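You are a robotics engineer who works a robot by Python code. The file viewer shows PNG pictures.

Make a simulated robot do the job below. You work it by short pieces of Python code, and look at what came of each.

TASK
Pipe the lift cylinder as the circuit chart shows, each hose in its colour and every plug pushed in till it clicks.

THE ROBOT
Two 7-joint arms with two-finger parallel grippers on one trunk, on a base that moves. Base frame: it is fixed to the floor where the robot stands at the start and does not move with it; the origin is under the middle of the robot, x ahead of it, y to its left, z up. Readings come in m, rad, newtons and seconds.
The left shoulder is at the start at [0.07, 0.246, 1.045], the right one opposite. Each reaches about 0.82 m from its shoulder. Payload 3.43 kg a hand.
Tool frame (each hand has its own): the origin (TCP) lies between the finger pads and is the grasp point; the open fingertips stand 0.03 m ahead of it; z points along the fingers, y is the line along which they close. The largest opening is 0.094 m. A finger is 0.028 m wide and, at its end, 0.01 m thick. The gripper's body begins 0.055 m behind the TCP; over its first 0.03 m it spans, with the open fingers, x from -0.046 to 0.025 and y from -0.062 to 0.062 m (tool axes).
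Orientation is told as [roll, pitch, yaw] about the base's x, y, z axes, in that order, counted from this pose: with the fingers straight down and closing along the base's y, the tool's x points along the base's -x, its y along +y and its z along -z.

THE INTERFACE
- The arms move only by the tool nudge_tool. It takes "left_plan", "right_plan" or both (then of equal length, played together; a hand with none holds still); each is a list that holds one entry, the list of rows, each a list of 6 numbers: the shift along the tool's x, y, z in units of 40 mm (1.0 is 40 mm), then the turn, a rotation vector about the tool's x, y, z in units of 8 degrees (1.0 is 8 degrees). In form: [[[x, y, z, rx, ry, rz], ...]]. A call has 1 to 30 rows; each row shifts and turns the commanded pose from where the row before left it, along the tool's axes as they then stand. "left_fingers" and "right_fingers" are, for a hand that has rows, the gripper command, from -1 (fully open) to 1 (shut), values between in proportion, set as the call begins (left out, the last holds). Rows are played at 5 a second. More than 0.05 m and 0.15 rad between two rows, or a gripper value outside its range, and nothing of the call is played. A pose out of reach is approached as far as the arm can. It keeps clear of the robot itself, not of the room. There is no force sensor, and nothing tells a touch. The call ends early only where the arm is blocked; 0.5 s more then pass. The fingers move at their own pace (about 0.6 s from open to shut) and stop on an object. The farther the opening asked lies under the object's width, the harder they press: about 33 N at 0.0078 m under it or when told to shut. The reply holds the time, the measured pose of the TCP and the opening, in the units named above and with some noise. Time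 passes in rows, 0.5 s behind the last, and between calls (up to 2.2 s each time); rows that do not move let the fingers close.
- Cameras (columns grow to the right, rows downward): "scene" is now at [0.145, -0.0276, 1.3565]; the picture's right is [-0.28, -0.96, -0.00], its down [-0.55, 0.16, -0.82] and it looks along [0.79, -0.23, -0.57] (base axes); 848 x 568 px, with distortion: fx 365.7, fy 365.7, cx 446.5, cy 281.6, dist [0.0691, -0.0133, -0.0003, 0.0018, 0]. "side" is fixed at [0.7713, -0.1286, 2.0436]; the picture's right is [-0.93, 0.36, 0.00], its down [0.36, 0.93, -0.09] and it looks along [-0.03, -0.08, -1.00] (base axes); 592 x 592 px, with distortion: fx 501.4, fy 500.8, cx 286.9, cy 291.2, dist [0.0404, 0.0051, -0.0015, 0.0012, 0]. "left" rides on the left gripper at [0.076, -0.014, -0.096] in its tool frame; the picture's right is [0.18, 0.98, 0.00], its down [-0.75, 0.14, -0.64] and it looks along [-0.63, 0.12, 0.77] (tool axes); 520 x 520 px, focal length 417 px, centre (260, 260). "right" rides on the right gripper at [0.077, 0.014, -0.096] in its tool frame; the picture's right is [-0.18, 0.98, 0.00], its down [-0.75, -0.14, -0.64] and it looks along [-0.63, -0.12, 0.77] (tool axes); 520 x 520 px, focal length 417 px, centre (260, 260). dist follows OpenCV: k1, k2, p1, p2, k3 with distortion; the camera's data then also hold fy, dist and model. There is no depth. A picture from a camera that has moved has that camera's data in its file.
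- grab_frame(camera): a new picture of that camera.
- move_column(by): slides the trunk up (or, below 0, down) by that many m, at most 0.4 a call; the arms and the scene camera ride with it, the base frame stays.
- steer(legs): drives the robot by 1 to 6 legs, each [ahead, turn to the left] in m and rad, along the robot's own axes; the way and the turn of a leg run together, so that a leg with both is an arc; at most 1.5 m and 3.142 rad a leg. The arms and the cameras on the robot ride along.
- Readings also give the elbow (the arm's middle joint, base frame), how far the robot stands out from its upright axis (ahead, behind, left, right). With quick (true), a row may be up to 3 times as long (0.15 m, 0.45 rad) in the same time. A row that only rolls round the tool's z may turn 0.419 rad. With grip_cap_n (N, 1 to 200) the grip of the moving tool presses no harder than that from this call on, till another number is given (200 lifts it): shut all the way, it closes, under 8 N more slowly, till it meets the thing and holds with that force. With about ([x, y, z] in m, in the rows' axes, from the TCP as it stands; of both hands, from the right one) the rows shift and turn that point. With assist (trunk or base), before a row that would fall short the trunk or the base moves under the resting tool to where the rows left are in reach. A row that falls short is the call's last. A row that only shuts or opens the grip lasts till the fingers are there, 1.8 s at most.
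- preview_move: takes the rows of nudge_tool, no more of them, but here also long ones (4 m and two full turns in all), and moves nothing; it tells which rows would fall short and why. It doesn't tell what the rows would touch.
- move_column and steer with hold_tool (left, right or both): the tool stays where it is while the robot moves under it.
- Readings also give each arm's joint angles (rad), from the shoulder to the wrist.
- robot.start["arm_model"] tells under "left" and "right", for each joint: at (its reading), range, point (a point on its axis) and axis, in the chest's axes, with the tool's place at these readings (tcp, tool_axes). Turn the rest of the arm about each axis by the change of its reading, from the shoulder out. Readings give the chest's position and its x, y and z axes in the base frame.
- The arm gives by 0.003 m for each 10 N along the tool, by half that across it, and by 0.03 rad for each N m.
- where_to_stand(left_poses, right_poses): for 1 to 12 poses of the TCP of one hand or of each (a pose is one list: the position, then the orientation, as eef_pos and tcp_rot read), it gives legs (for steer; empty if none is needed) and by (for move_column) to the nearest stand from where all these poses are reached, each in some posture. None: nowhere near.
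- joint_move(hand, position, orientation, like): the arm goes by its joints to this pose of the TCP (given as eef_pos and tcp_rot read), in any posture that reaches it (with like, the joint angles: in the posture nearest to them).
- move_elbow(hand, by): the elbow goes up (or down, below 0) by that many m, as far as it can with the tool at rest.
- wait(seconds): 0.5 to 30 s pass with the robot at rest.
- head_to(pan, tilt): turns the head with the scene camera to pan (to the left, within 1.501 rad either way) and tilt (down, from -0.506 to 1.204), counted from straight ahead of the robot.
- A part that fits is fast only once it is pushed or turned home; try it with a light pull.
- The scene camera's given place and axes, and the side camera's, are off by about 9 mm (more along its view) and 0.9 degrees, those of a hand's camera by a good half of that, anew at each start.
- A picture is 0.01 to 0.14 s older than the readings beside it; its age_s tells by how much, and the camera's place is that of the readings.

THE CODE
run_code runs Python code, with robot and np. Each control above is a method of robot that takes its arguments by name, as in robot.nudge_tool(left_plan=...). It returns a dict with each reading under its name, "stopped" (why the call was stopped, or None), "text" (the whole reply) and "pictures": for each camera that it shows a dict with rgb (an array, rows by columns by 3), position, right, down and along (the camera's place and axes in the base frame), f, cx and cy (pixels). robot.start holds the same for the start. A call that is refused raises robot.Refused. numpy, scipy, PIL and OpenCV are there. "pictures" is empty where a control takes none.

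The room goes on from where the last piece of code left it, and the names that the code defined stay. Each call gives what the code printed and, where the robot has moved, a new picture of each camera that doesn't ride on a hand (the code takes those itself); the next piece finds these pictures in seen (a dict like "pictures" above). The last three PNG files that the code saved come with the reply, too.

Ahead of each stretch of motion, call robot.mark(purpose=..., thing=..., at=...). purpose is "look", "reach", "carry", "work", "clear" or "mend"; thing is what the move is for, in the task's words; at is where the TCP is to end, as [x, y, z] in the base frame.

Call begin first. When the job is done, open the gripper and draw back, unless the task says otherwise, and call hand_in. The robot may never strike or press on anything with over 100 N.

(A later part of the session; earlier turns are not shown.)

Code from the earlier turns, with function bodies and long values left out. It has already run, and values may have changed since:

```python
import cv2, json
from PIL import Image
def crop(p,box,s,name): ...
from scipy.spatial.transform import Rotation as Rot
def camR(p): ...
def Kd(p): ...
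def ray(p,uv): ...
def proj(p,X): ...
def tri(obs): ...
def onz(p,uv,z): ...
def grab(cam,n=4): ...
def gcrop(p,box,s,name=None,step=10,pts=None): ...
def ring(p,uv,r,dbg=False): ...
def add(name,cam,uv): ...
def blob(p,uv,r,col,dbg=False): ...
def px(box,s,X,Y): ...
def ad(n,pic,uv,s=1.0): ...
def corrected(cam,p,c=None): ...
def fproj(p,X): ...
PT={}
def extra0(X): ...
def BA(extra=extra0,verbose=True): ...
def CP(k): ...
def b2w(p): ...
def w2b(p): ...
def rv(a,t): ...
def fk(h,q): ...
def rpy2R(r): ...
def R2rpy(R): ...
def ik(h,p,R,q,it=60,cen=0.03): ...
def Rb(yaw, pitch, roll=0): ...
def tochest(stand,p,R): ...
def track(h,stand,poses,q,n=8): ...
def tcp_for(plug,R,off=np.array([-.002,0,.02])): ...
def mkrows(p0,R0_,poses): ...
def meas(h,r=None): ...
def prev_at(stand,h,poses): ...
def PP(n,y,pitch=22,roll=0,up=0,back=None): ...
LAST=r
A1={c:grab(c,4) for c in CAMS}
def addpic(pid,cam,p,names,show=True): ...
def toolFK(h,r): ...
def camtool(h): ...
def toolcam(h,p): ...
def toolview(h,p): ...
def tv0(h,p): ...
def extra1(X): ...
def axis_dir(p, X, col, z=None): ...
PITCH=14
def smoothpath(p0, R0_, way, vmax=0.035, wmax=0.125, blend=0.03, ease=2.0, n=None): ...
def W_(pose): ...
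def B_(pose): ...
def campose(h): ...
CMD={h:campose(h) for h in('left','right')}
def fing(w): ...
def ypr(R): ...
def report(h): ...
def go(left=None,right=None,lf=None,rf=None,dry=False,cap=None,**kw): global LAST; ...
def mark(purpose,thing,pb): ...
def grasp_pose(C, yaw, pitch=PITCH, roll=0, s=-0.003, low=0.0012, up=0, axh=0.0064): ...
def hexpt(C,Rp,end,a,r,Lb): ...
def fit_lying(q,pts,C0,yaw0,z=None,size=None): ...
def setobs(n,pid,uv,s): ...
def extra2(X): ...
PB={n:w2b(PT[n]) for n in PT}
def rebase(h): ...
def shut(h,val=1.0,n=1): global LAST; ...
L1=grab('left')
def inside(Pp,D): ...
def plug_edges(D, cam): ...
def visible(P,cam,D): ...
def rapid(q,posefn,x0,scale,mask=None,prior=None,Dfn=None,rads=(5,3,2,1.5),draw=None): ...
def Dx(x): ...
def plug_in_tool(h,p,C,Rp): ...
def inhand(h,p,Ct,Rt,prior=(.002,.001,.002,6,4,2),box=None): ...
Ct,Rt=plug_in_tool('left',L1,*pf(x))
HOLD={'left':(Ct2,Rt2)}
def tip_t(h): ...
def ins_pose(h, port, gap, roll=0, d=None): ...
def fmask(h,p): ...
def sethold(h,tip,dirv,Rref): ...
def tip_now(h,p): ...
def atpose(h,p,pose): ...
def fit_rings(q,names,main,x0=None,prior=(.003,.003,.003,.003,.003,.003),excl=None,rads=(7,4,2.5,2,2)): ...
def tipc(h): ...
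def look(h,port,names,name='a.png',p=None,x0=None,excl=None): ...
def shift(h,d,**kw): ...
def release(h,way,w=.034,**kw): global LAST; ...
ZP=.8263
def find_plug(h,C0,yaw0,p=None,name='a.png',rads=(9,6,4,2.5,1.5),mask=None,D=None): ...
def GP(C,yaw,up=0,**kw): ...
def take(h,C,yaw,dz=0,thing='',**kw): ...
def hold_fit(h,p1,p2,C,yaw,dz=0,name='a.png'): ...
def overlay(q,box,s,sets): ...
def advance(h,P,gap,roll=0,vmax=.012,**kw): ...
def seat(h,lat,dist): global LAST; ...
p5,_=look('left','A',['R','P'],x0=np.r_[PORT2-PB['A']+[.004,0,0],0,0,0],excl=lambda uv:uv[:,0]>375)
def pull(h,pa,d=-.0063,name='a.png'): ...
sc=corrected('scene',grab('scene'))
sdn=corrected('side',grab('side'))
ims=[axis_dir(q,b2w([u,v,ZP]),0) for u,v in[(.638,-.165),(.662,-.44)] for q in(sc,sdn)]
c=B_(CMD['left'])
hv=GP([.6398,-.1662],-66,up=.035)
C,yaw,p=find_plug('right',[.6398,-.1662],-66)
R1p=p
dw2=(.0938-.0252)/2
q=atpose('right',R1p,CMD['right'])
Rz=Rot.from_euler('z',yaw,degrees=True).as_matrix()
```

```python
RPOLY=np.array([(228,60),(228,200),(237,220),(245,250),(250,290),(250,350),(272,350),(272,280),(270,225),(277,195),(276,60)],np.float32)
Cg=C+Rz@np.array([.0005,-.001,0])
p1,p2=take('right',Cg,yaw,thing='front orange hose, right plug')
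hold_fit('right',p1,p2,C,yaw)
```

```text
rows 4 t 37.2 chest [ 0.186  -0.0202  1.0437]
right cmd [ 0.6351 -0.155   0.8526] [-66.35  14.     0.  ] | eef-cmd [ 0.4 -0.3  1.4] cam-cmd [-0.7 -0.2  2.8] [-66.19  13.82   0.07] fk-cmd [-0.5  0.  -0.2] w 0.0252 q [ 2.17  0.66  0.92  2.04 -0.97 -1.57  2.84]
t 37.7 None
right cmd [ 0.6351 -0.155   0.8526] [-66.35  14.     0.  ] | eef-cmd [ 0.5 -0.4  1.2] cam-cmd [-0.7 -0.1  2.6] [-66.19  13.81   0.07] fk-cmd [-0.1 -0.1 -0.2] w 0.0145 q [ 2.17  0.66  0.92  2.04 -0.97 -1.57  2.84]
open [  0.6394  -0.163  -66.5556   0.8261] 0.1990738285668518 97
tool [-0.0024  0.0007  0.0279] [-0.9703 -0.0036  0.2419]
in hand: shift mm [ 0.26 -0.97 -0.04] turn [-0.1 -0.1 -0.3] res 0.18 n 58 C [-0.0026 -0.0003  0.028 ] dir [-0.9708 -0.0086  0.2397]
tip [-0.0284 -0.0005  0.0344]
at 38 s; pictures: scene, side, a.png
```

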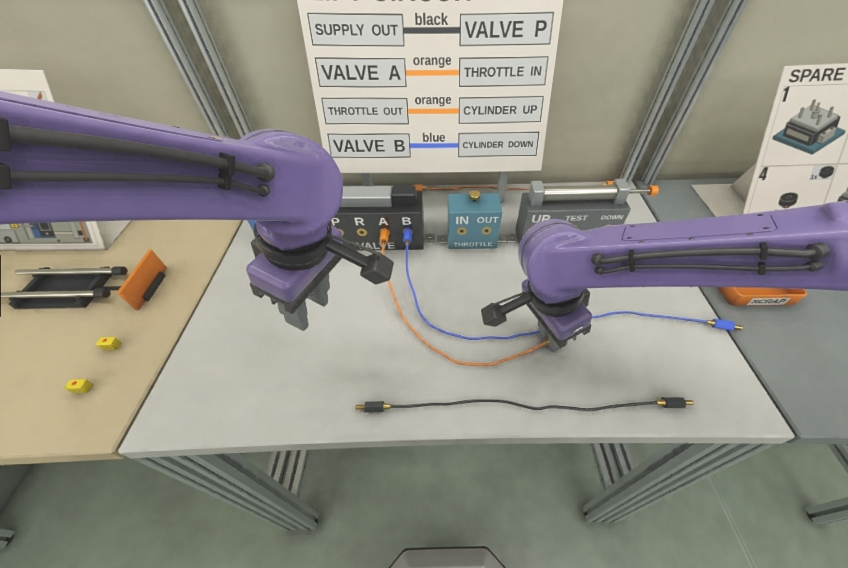

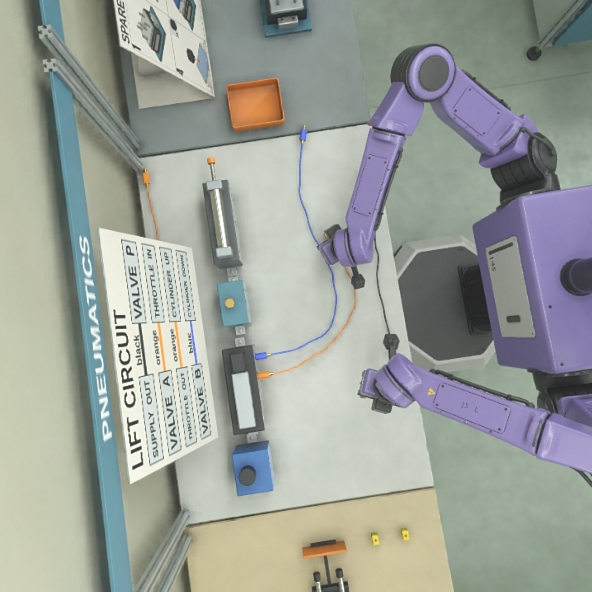

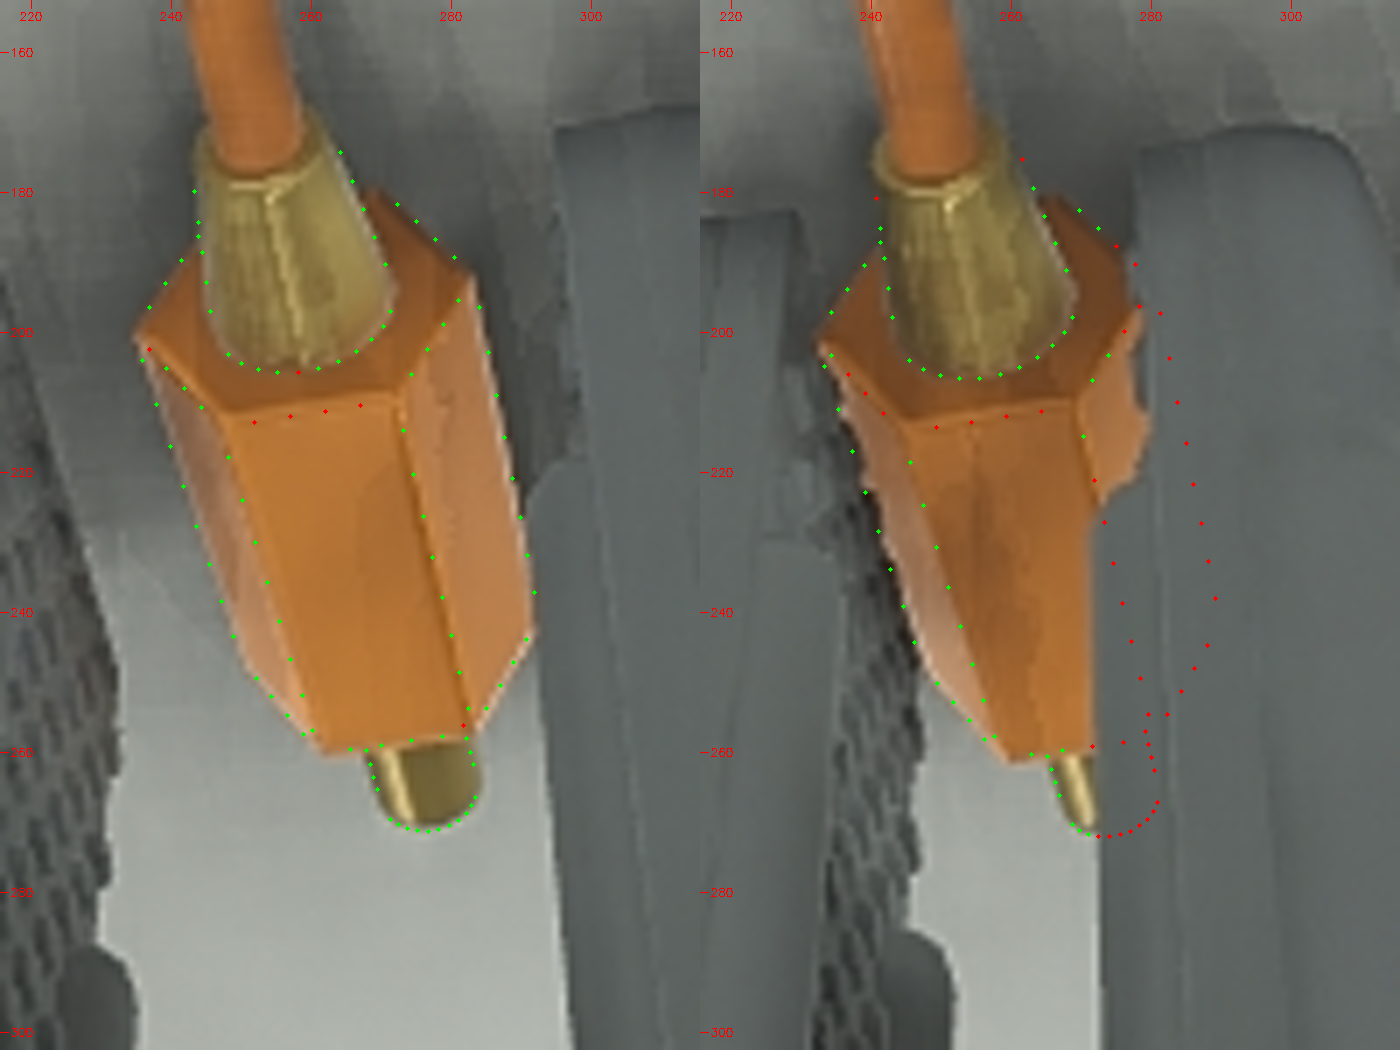

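```python
def freedepth(h,p,C0,R0_,mask=None):
    q=toolview(h,p); pf=lambda x:(C0+R0_@x[:3],R0_@Rot.from_rotvec([0,0,np.radians(x[3])]).as_matrix())
    x,e,n,_=rapid(q,pf,np.zeros(4),[1e-3]*3+[1],prior=np.array([.004,.004,.004,4]),rads=(5,3,2,1.5),mask=mask); print(h,'free depth',np.round(x[:3]*1e3,2),e,n)
freedepth('left',L1,Ct,Rt); freedepth('right',p1,HOLD['right'][0]+[0,.001,0],HOLD['right'][1])
pre=ins_pose('right','IN',.018); c=B_(CMD['right'])
mark('carry','front orange hose, right plug to THROTTLE IN',pre[0])
go(right=[(c[0]+[.0,0,.05],c[1]),(np.array([.755,-.045,.92]),Rb(-12,PITCH)),pre],vmax=.03)
p3=grab('right'); H0=HOLD['right']; C2,R2,im=inhand('right',p3,*HOLD['right'],prior=(.002,.002,.0002,6,1,2)); HOLD['right']=(C2,R2); print(tip_t('right'))
_,PORT=look('right','IN',['IN','OUT','B'],p=p3,excl=lambda uv:((uv[:,0]<271)|(uv[:,0]>380))&(uv[:,1]>235))
Image.fromarray(np.hstack([gcrop(p2,(215,150,305,300),7,step=20),gcrop(p3,(215,150,305,300),7,step=20)])).save('b.png')
```

```text
left free depth [ 0.12  0.01 -0.13] 0.24627279858309004 98
right free depth [ 0.06 -0.07 -0.28] 0.21683074722297657 96
rows 14 t 41.0 chest [ 0.1861 -0.0201  1.0441]
right cmd [ 0.8053 -0.0241  0.895 ] [ 0.49 13.87  0.  ] | eef-cmd [-2.1  3.1  2. ] cam-cmd [-1.4  2.2  3.2] [ 0.37 13.92  0.15] fk-cmd [-0.7  1.6  0.8] w 0.0145 q [ 1.79  0.26  1.35  1.23 -1.03 -1.6   1.44]
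in hand: shift mm [ 0.6  -0.12 -0.62] turn [-0.6 -0.2  0.1] res 0.13 n 68 C [-0.0031 -0.0004  0.0288] dir [-0.9719 -0.0073  0.2355]
[-0.0288 -0.0006  0.035 ]
rings ['IN', 'OUT', 'B'] offset mm/mrad [ 1.8  -0.86 -1.16 -8.01 -0.06  1.17] +- [0.16 0.07 0.15] res 0.11 n [35 12 22]
port [ 0.8609 -0.0251  0.8672] tip-port mm [-19.19   0.78   0.66] dir [1.     0.0013 0.0043]
at 41 s; pictures: scene, side, a.png, b.png
```

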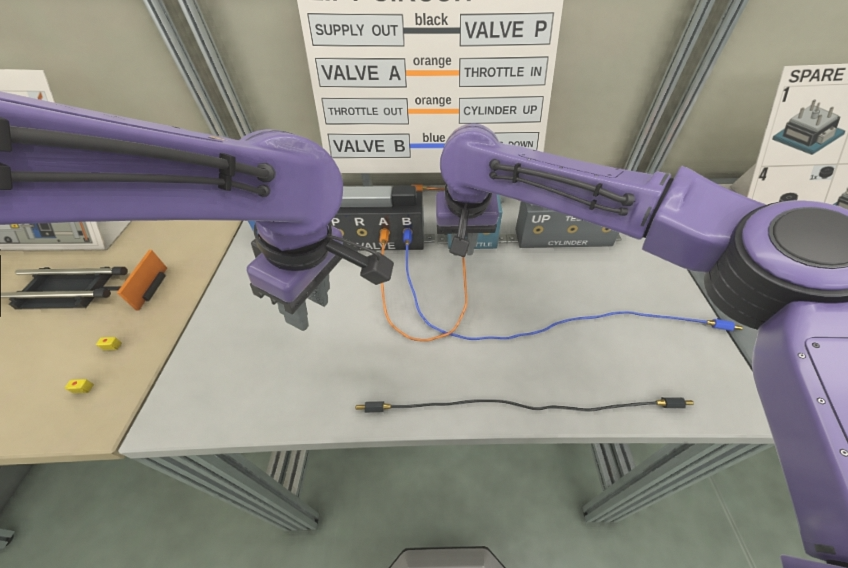

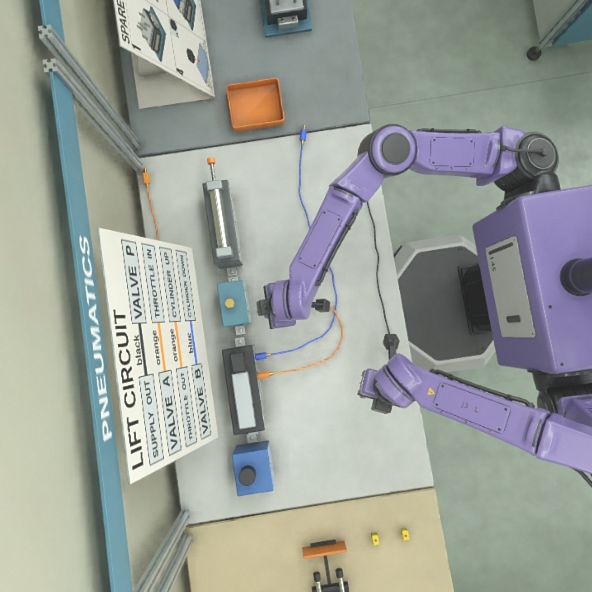

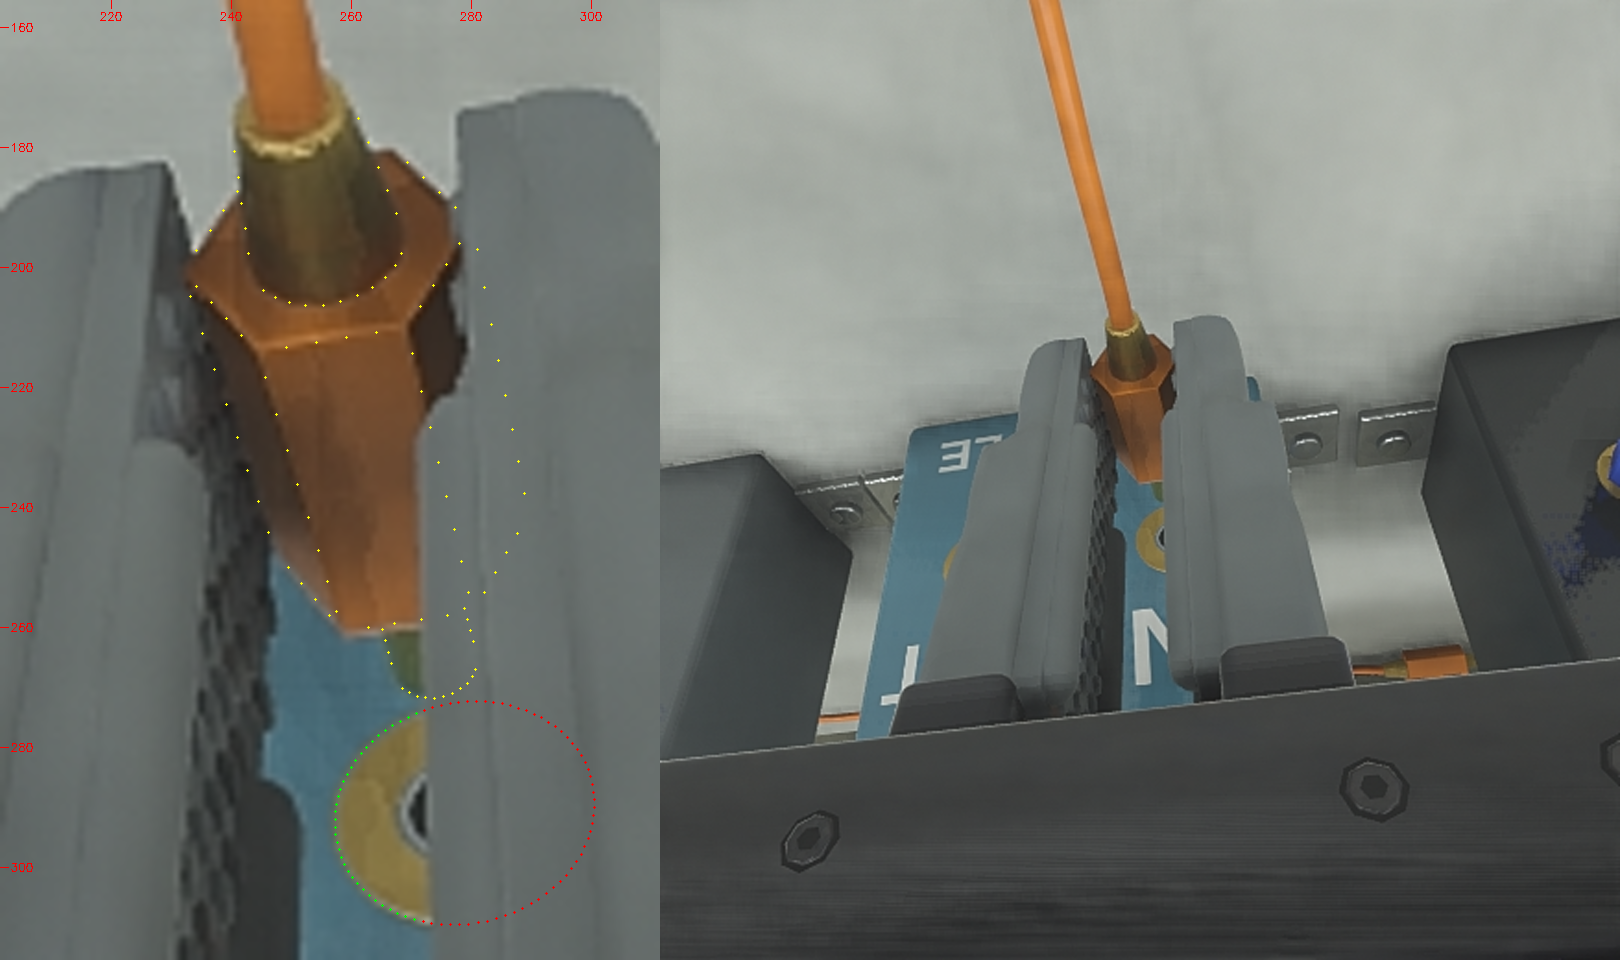

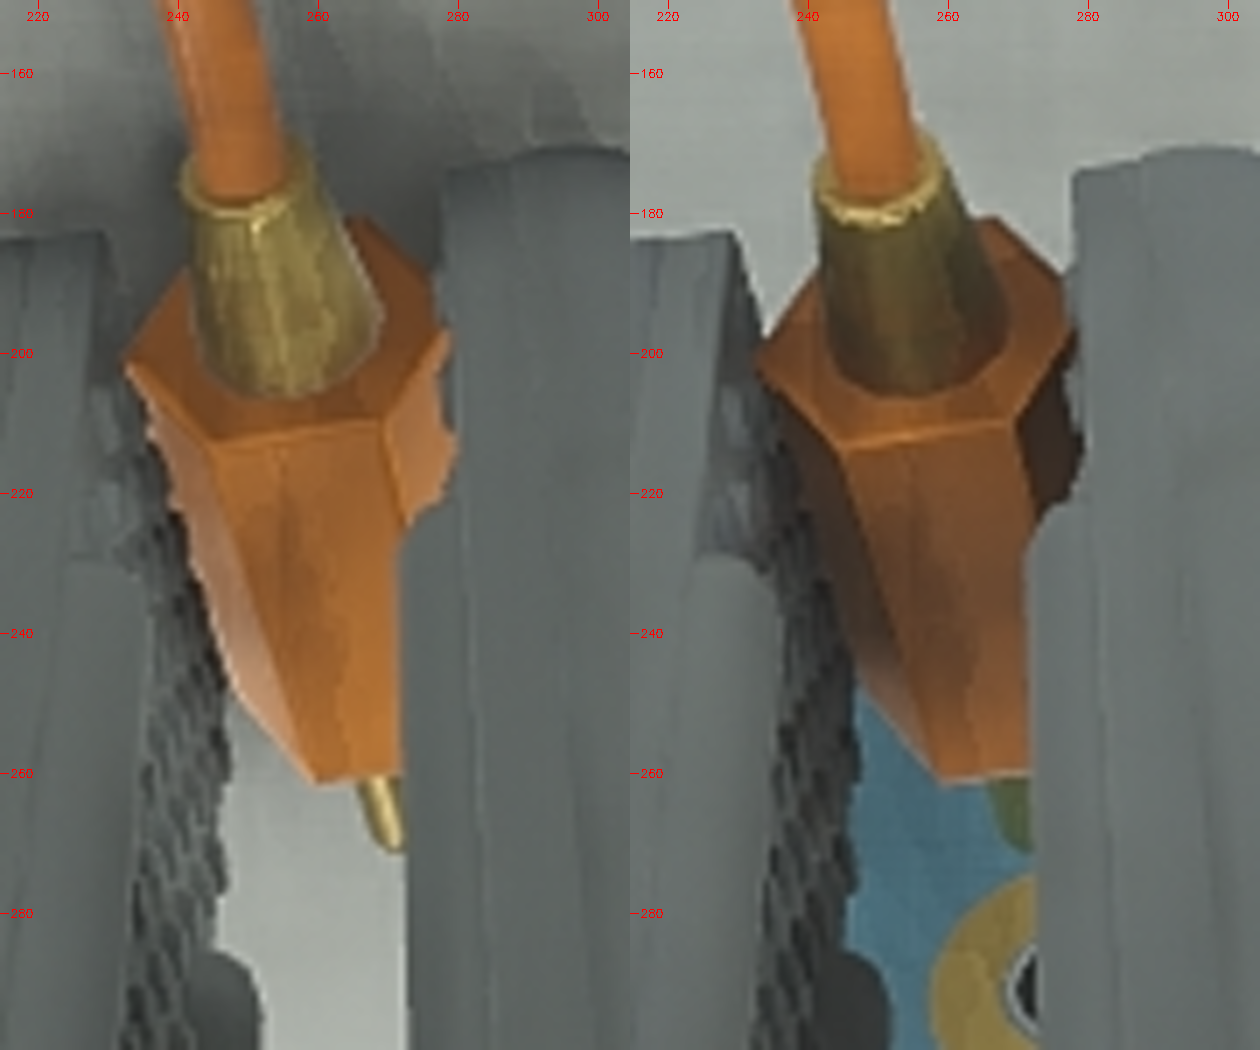

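```python
HOLD['right']=((H0[0]+HOLD['right'][0])/2,HOLD['right'][1])
mark('work','front orange hose, right plug into THROTTLE IN',ins_pose('right',PORT,-.013)[0])
advance('right',PORT,.003)
p4,PORT2=look('right','IN',['IN','OUT','B'],x0=np.r_[PORT-PB['IN'],0,0,0],excl=lambda uv:((uv[:,0]<271)&(uv[:,1]>262))|(uv[:,0]>380)|(uv[:,0]<200))
```

```text
rows 3 t 41.9 chest [ 0.1861 -0.0203  1.044 ]
right cmd [ 0.8219 -0.0249  0.8942] [ 0.42 13.62  0.  ] | eef-cmd [-1.4  1.8  0.5] cam-cmd [-0.9  0.5  1.8] [ 0.19 13.79  0.15] fk-cmd [-0.8  0.7 -0.8] w 0.0145 q [ 1.77  0.22  1.35  1.13 -1.03 -1.6   1.38]
rings ['IN', 'OUT', 'B'] offset mm/mrad [ 1.92 -0.14  0.   -4.14 -0.19  1.95] +- [0.39 0.12 0.29] res 0.12 n [27 43  0]
port [ 0.861  -0.0244  0.8684] tip-port mm [-3.12 -0.72 -1.16] dir [ 1. -0.  0.]
at 42 s; pictures: scene, side, a.png
```

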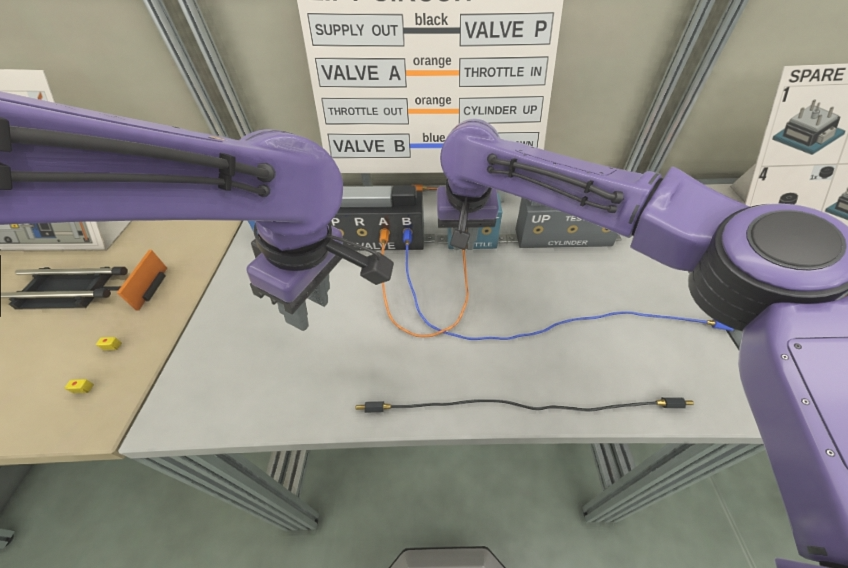

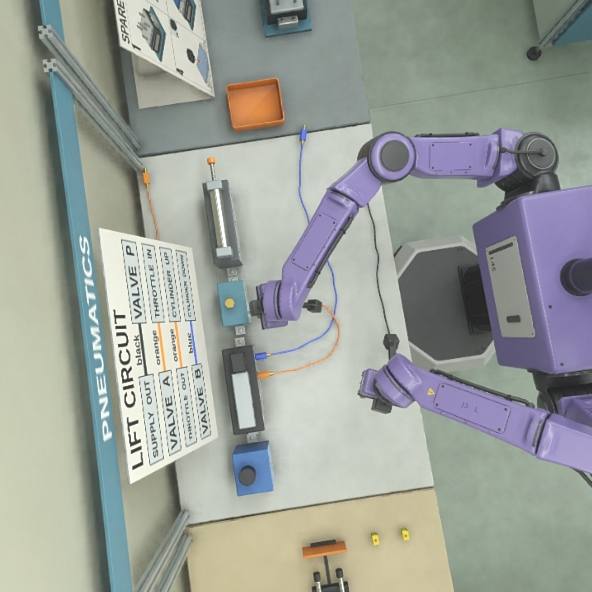

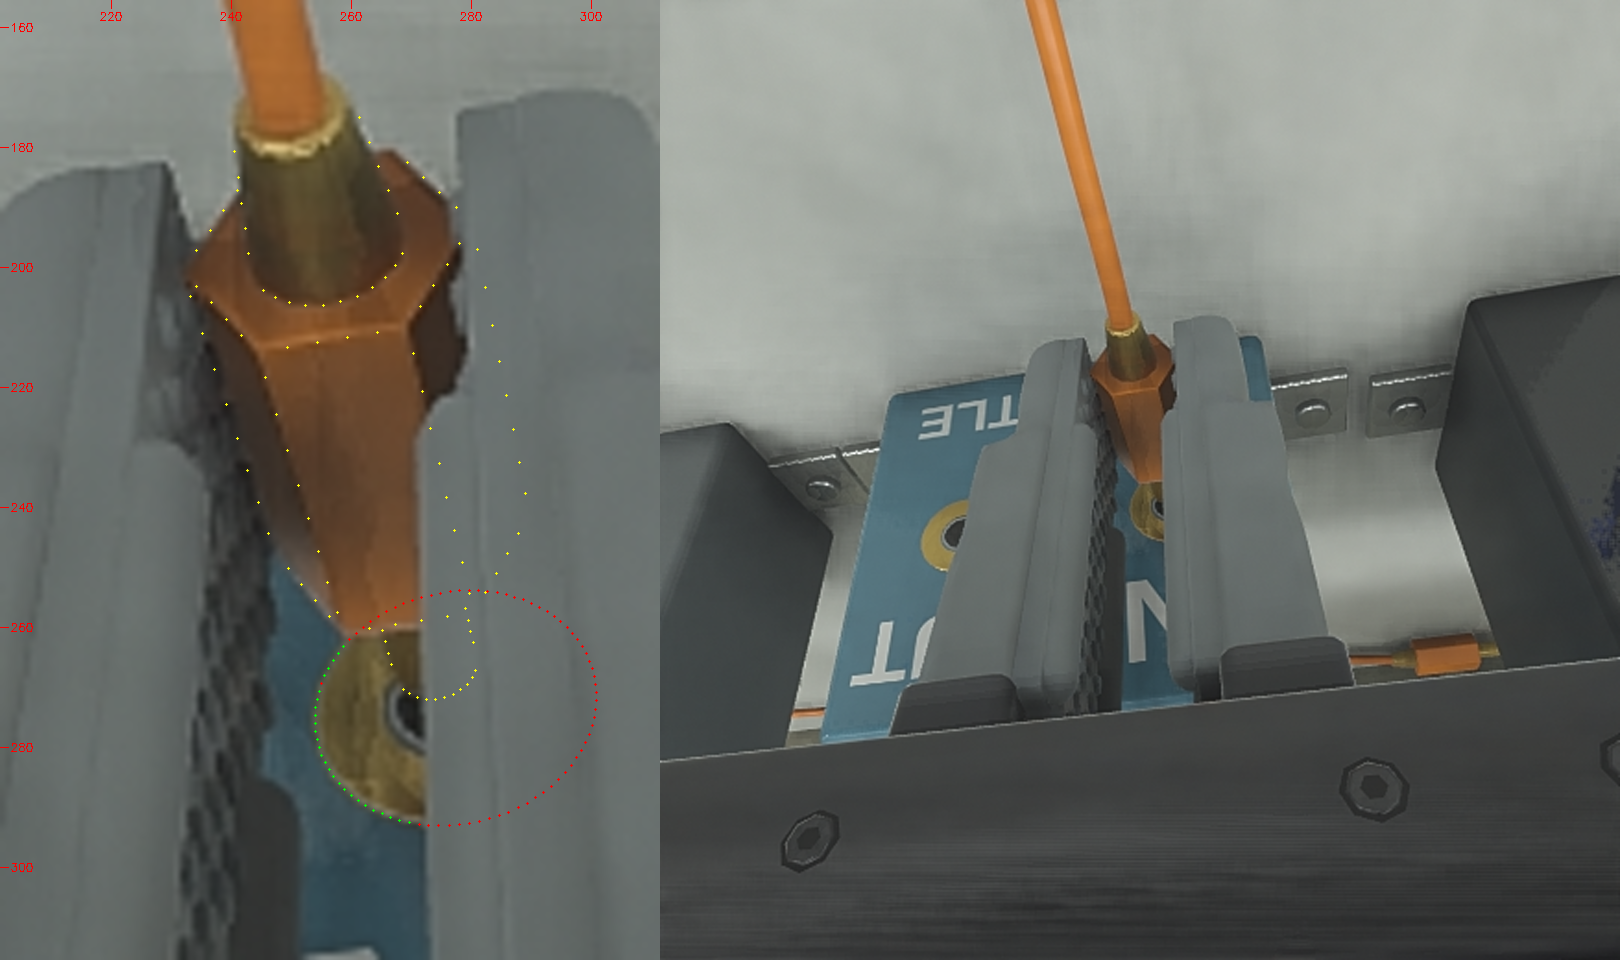

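```python
seat('right',(.0007,.0011),.0198)
p5,_=look('right','IN',['OUT'],x0=np.r_[PORT2-PB['IN']+[.004,0,0],0,0,0],excl=lambda uv:uv[:,0]<180)
```

```text
None 43.7 [0.1831, -0.0197, 1.0439]
right cmd [ 0.8417 -0.0242  0.8953] [ 0.42 13.62  0.  ] | eef-cmd [-5.4  2.3  2.8] cam-cmd [-5.4  1.4  3.6] [ 0.42 13.33  0.22] fk-cmd [-6.3  1.1  0.4] w 0.0145 q [ 1.76  0.16  1.35  0.99 -1.   -1.61  1.3 ]
rings ['OUT'] offset mm/mrad [ 7.68 -1.05 -1.81  0.07  0.73  1.05] +- [0.55 0.28 0.43] res 0.14 n [90]
port [ 0.8668 -0.0253  0.8666] tip-port mm [10.92  0.89  1.75] dir [ 1. -0.  0.]
at 44 s; pictures: scene, side, a.png
```

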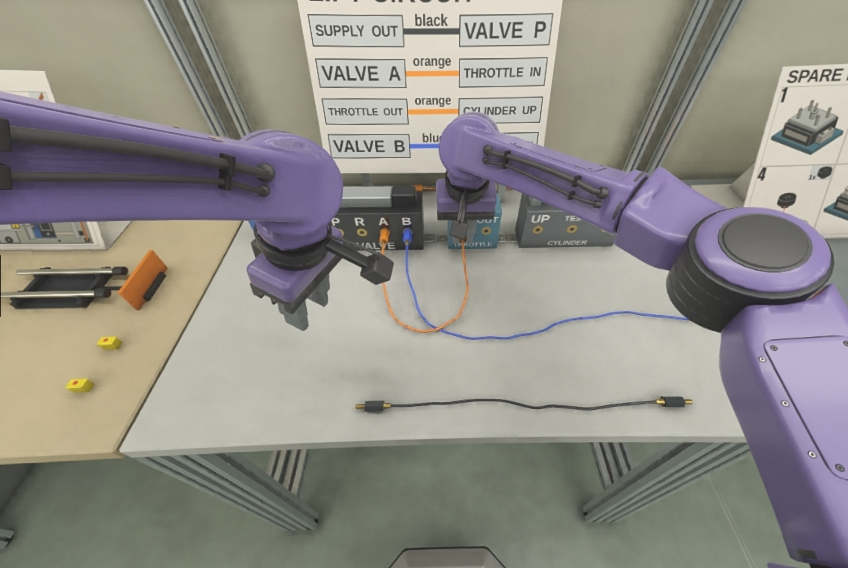

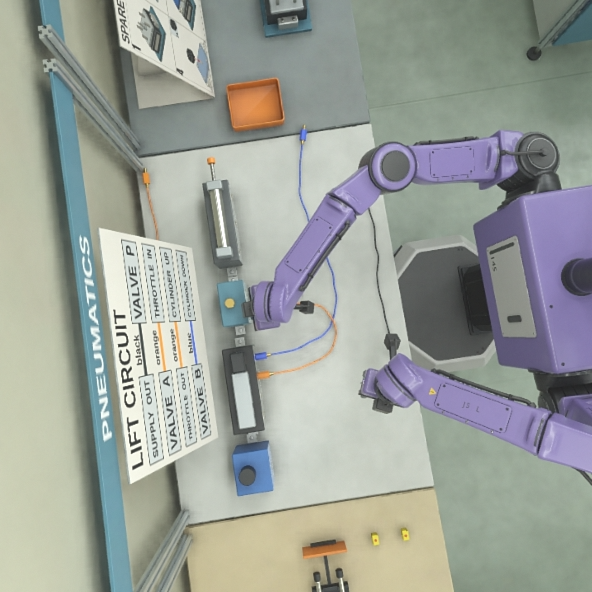

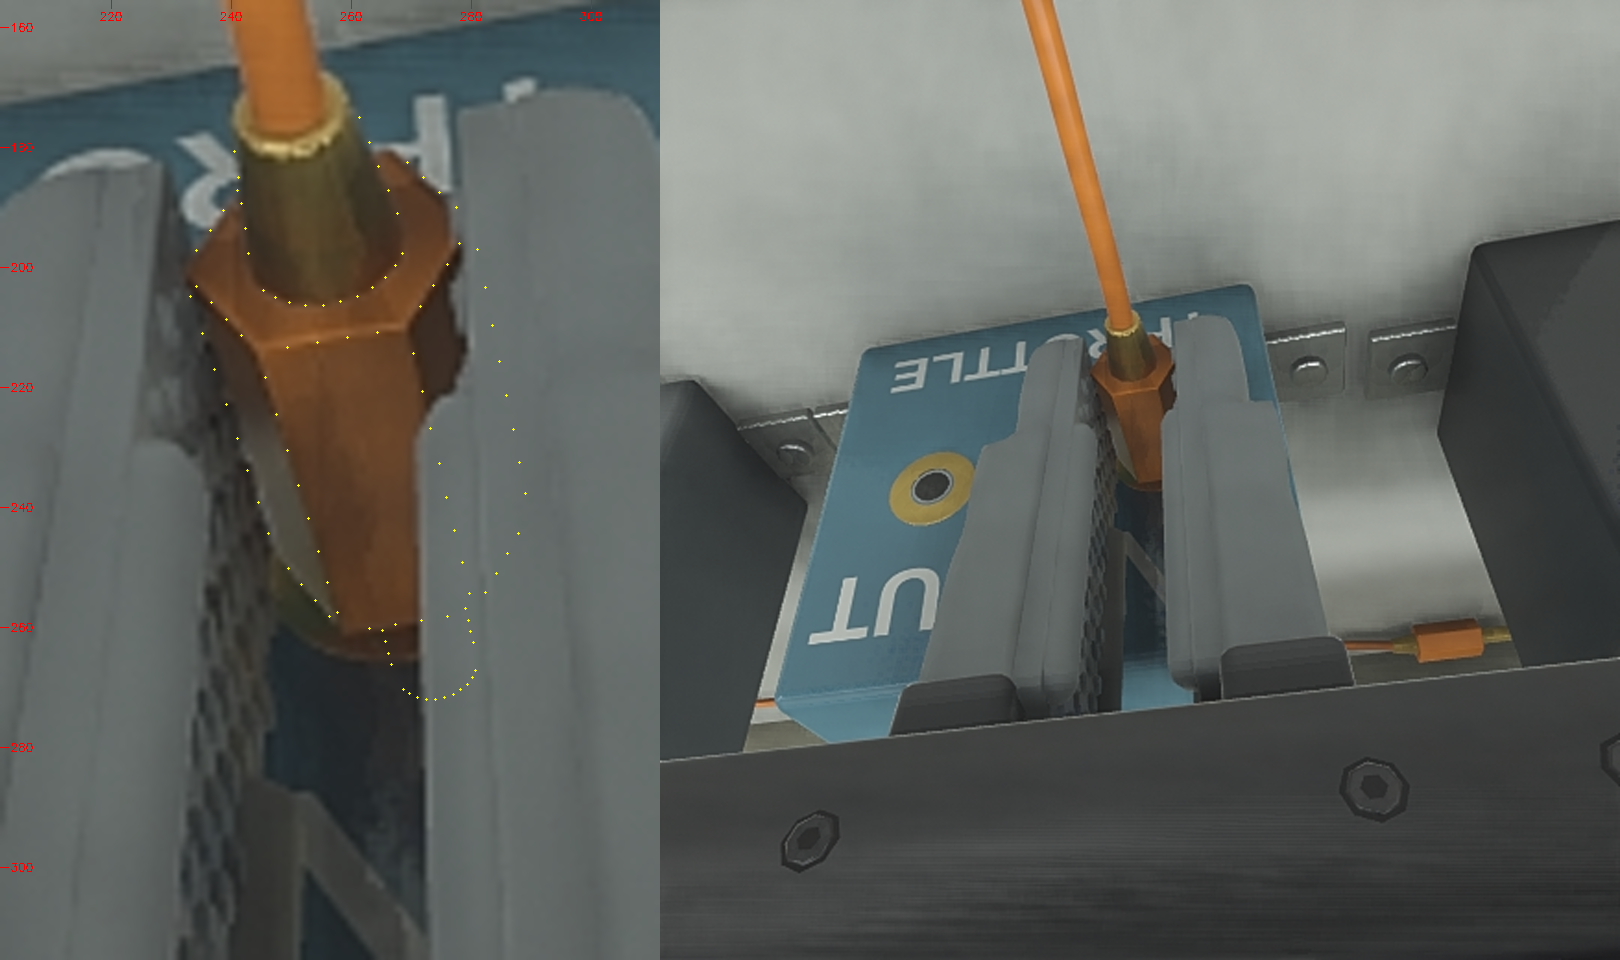

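```python
p6=pull('right',p5,d=-.0066)
```

```text
rows 4 t 44.7 chest [ 0.1853 -0.0197  1.0458]
right cmd [ 0.8351 -0.0242  0.8953] [ 0.42 13.62  0.  ] | eef-cmd [0.9 2.3 2.4] cam-cmd [0.7 1.1 2.4] [ 0.26 14.19  0.27] fk-cmd [0.1 1.3 1.6] w 0.0145 q [ 1.77  0.18  1.34  1.03 -1.01 -1.59  1.32]
at 45 s; pictures: scene, side, a.png, b.png
```

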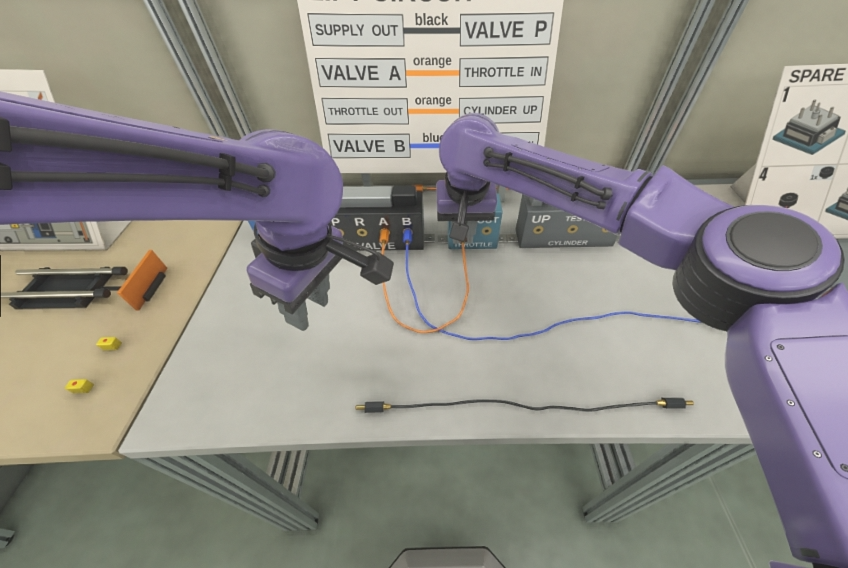

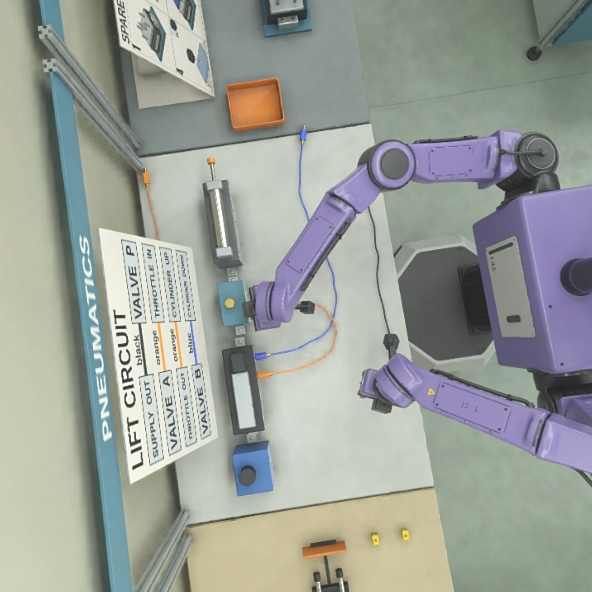

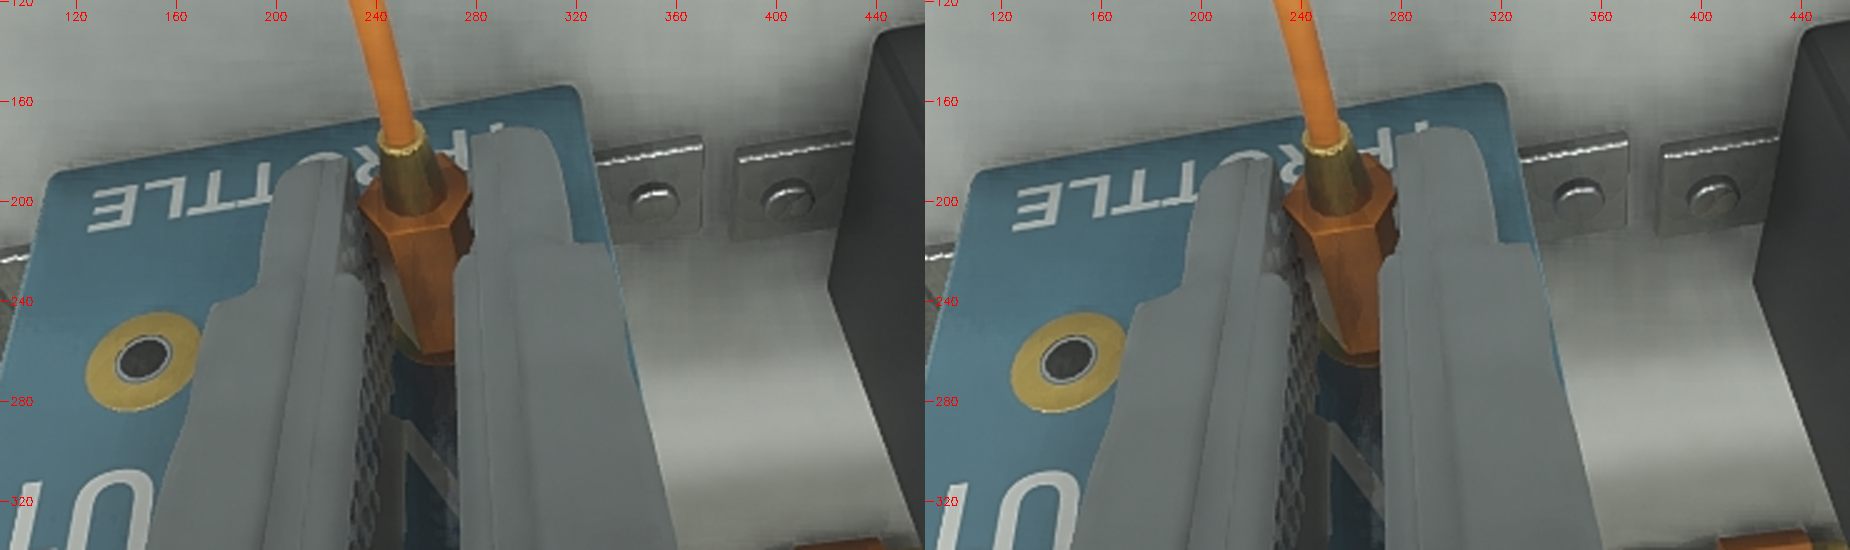

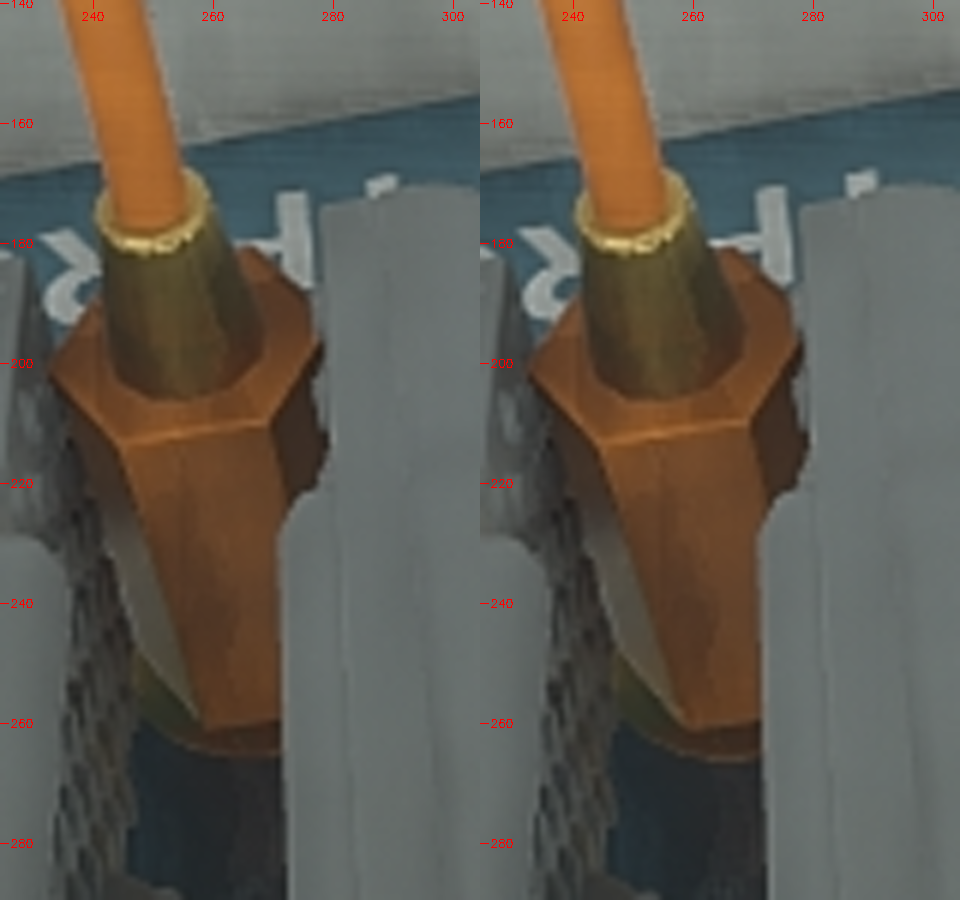

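```python
c=B_(CMD['right']); mark('clear','front orange hose, right plug',c[0]+[-.012,0,.045])
release('right',[(c[0]+[-.012,0,.045],c[1])],w=.034,ease=1.5)
sdn=corrected('side',grab('side')); C0=w2b(onz(sdn,blob(sdn,(303,134),14,'blue'),ZP)); print(C0)
hv=GP(C0+[.001,.002,0],-103,up=.035)
mark('reach','blue hose, right plug',GP(C0,-103)[0])
if go(right=[(np.array([.73,-.27,.96]),Rb(-55,PITCH)),(hv[0]+[0,.005,.025],hv[1]),hv]):
    C,yaw,p=find_plug('right',C0+[.001,.002,0],-103)
```

```text
rows 4 t 46.3
right cmd [ 0.8231 -0.0242  0.9403] [ 0.42 13.62  0.  ] | eef-cmd [-2.1  0.2 -0.2] cam-cmd [-1.1  0.4  1.8] [ 0.14 13.52  0.2 ] fk-cmd [-1.9 -0.2 -0.6] w 0.0344 q [ 1.84  0.2   1.36  1.08 -0.93 -1.69  1.37]
[ 0.6609 -0.4444  0.8263]
rows 18 t 50.4 chest [ 0.1852 -0.0202  1.0456]
right cmd [ 0.6642 -0.4324  0.8876] [-103.   14.    0.] | eef-cmd [-1.  -0.1 -1. ] cam-cmd [-1.  -2.5  0.6] [-102.79   14.12   -0.04] fk-cmd [-1.4 -0.7 -0.4] w 0.0344 q [ 2.29  1.23  0.79  1.74 -0.93 -1.94  2.84]
plug [   0.663    -0.4411 -105.1899    0.8263] res 0.49 n 89
at 50 s; pictures: scene, side, a.png
```

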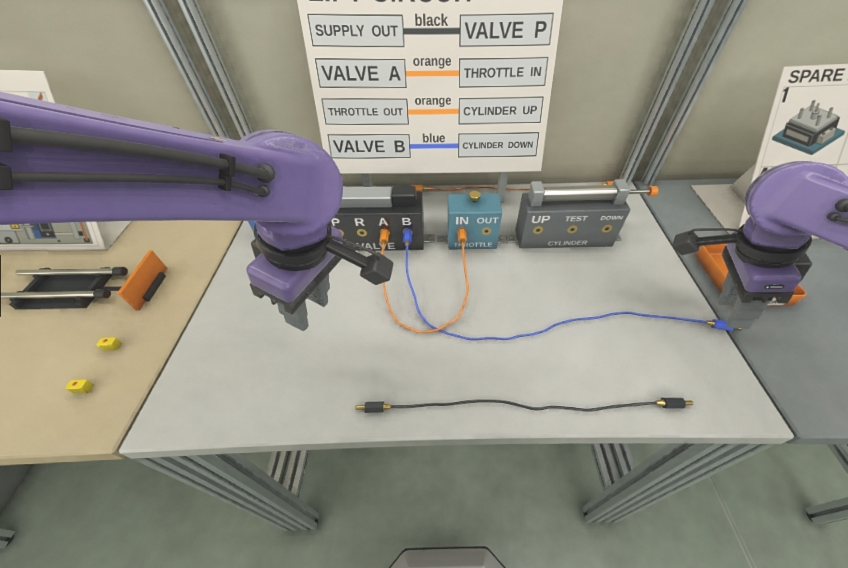

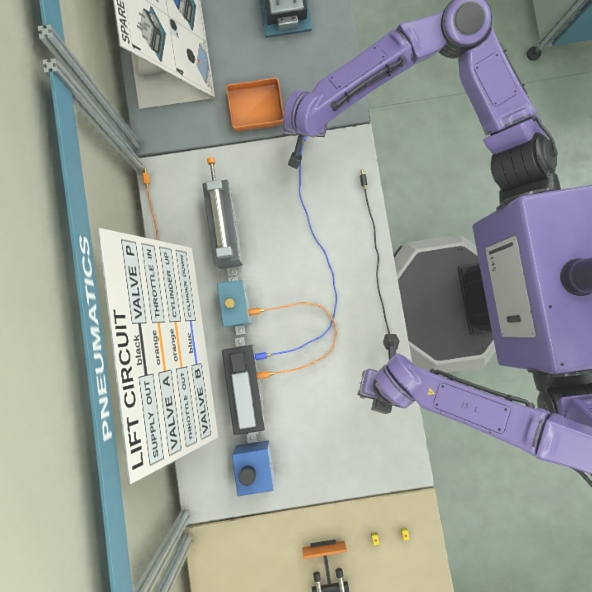

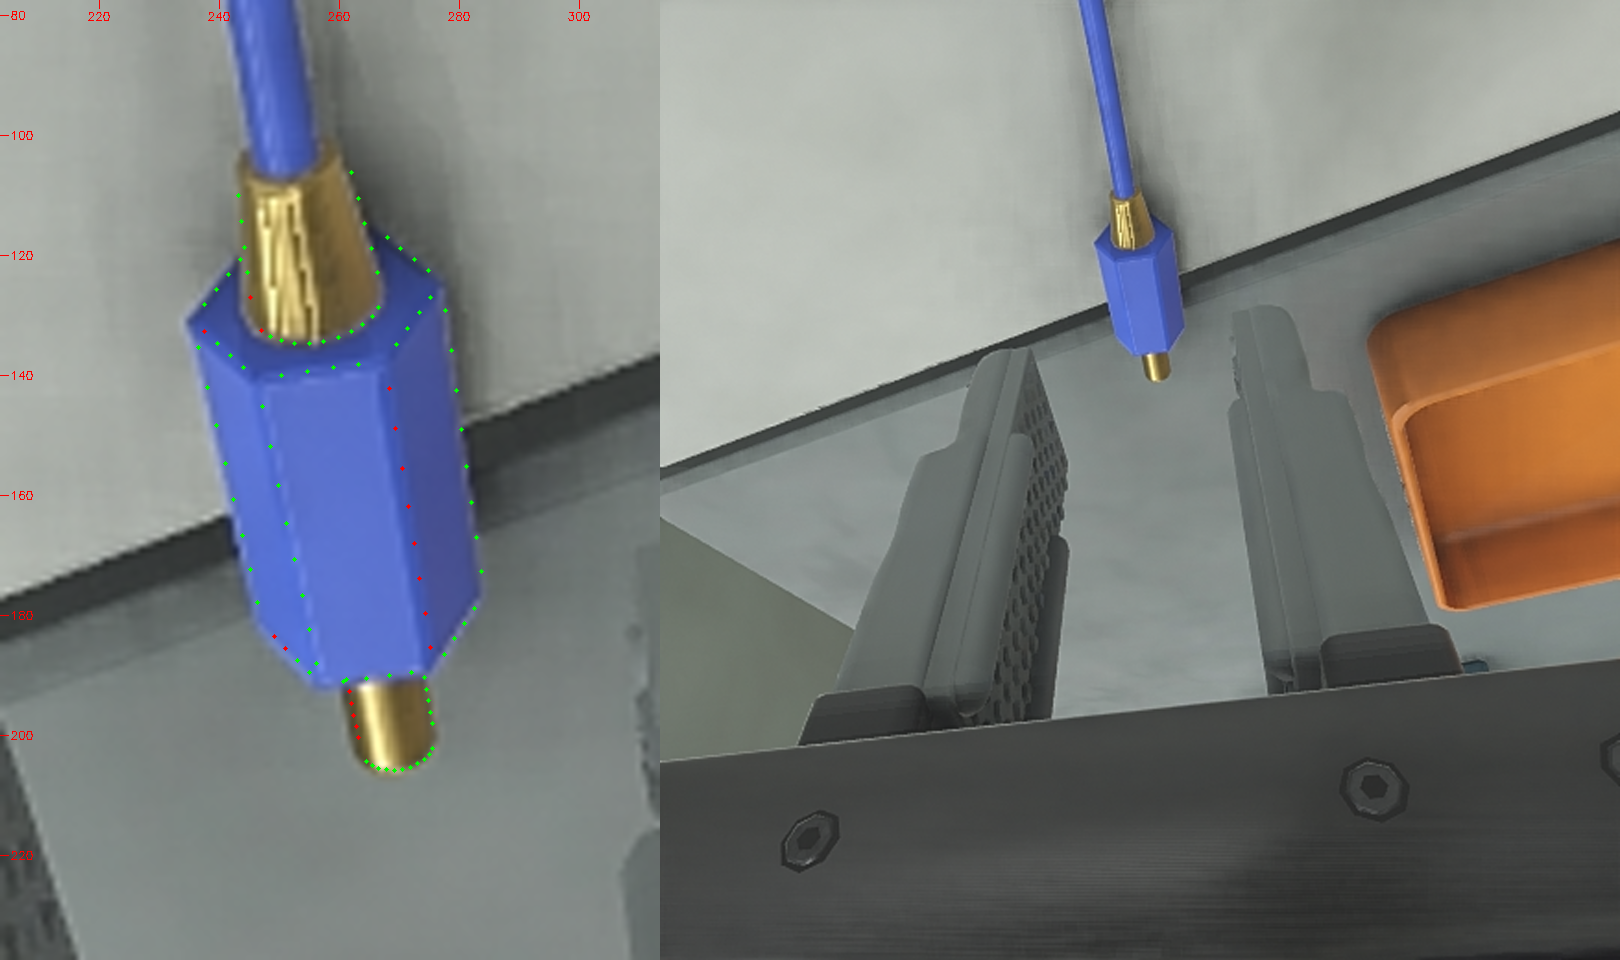

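```python
p1,p2=take('right',C,yaw,dz=.0005,s=-.0042,thing='blue hose, right plug')
hold_fit('right',p1,p2,C,yaw,dz=.0005)
```

```text
rows 4 t 51.6 chest [ 0.1852 -0.0202  1.0456]
right cmd [ 0.666  -0.43    0.8531] [-105.19   14.      0.  ] | eef-cmd [-1.7  0.6  1.2] cam-cmd [-0.2 -0.1  3.5] [-104.98   14.1    -0.31] fk-cmd [-0.8  0.3  1.4] w 0.0344 q [ 2.23  1.2   0.76  1.73 -0.99 -1.83  2.85]
t 52.2 None
right cmd [ 0.666  -0.43    0.8531] [-105.19   14.      0.  ] | eef-cmd [-1.7  0.4  1.2] cam-cmd [-0.1 -0.4  3.4] [-104.98   14.09   -0.28] fk-cmd [-1.5 -0.   0.4] w 0.0145 q [ 2.22  1.2   0.76  1.73 -0.99 -1.83  2.84]
open [   0.6626   -0.4421 -104.9378    0.8243] 0.3524531865744609 90
tool [-0.0052 -0.0002  0.031 ] [-0.9703  0.0044  0.2419]
in hand: shift mm [-1.9   0.37  1.85] turn [-0.  -0.1  0.9] res 0.34 n 57 C [-0.0038  0.0002  0.0288] dir [-0.9703  0.0208  0.2409]
tip [-0.0295  0.0007  0.0352]
at 52 s; pictures: scene, side, a.png
```

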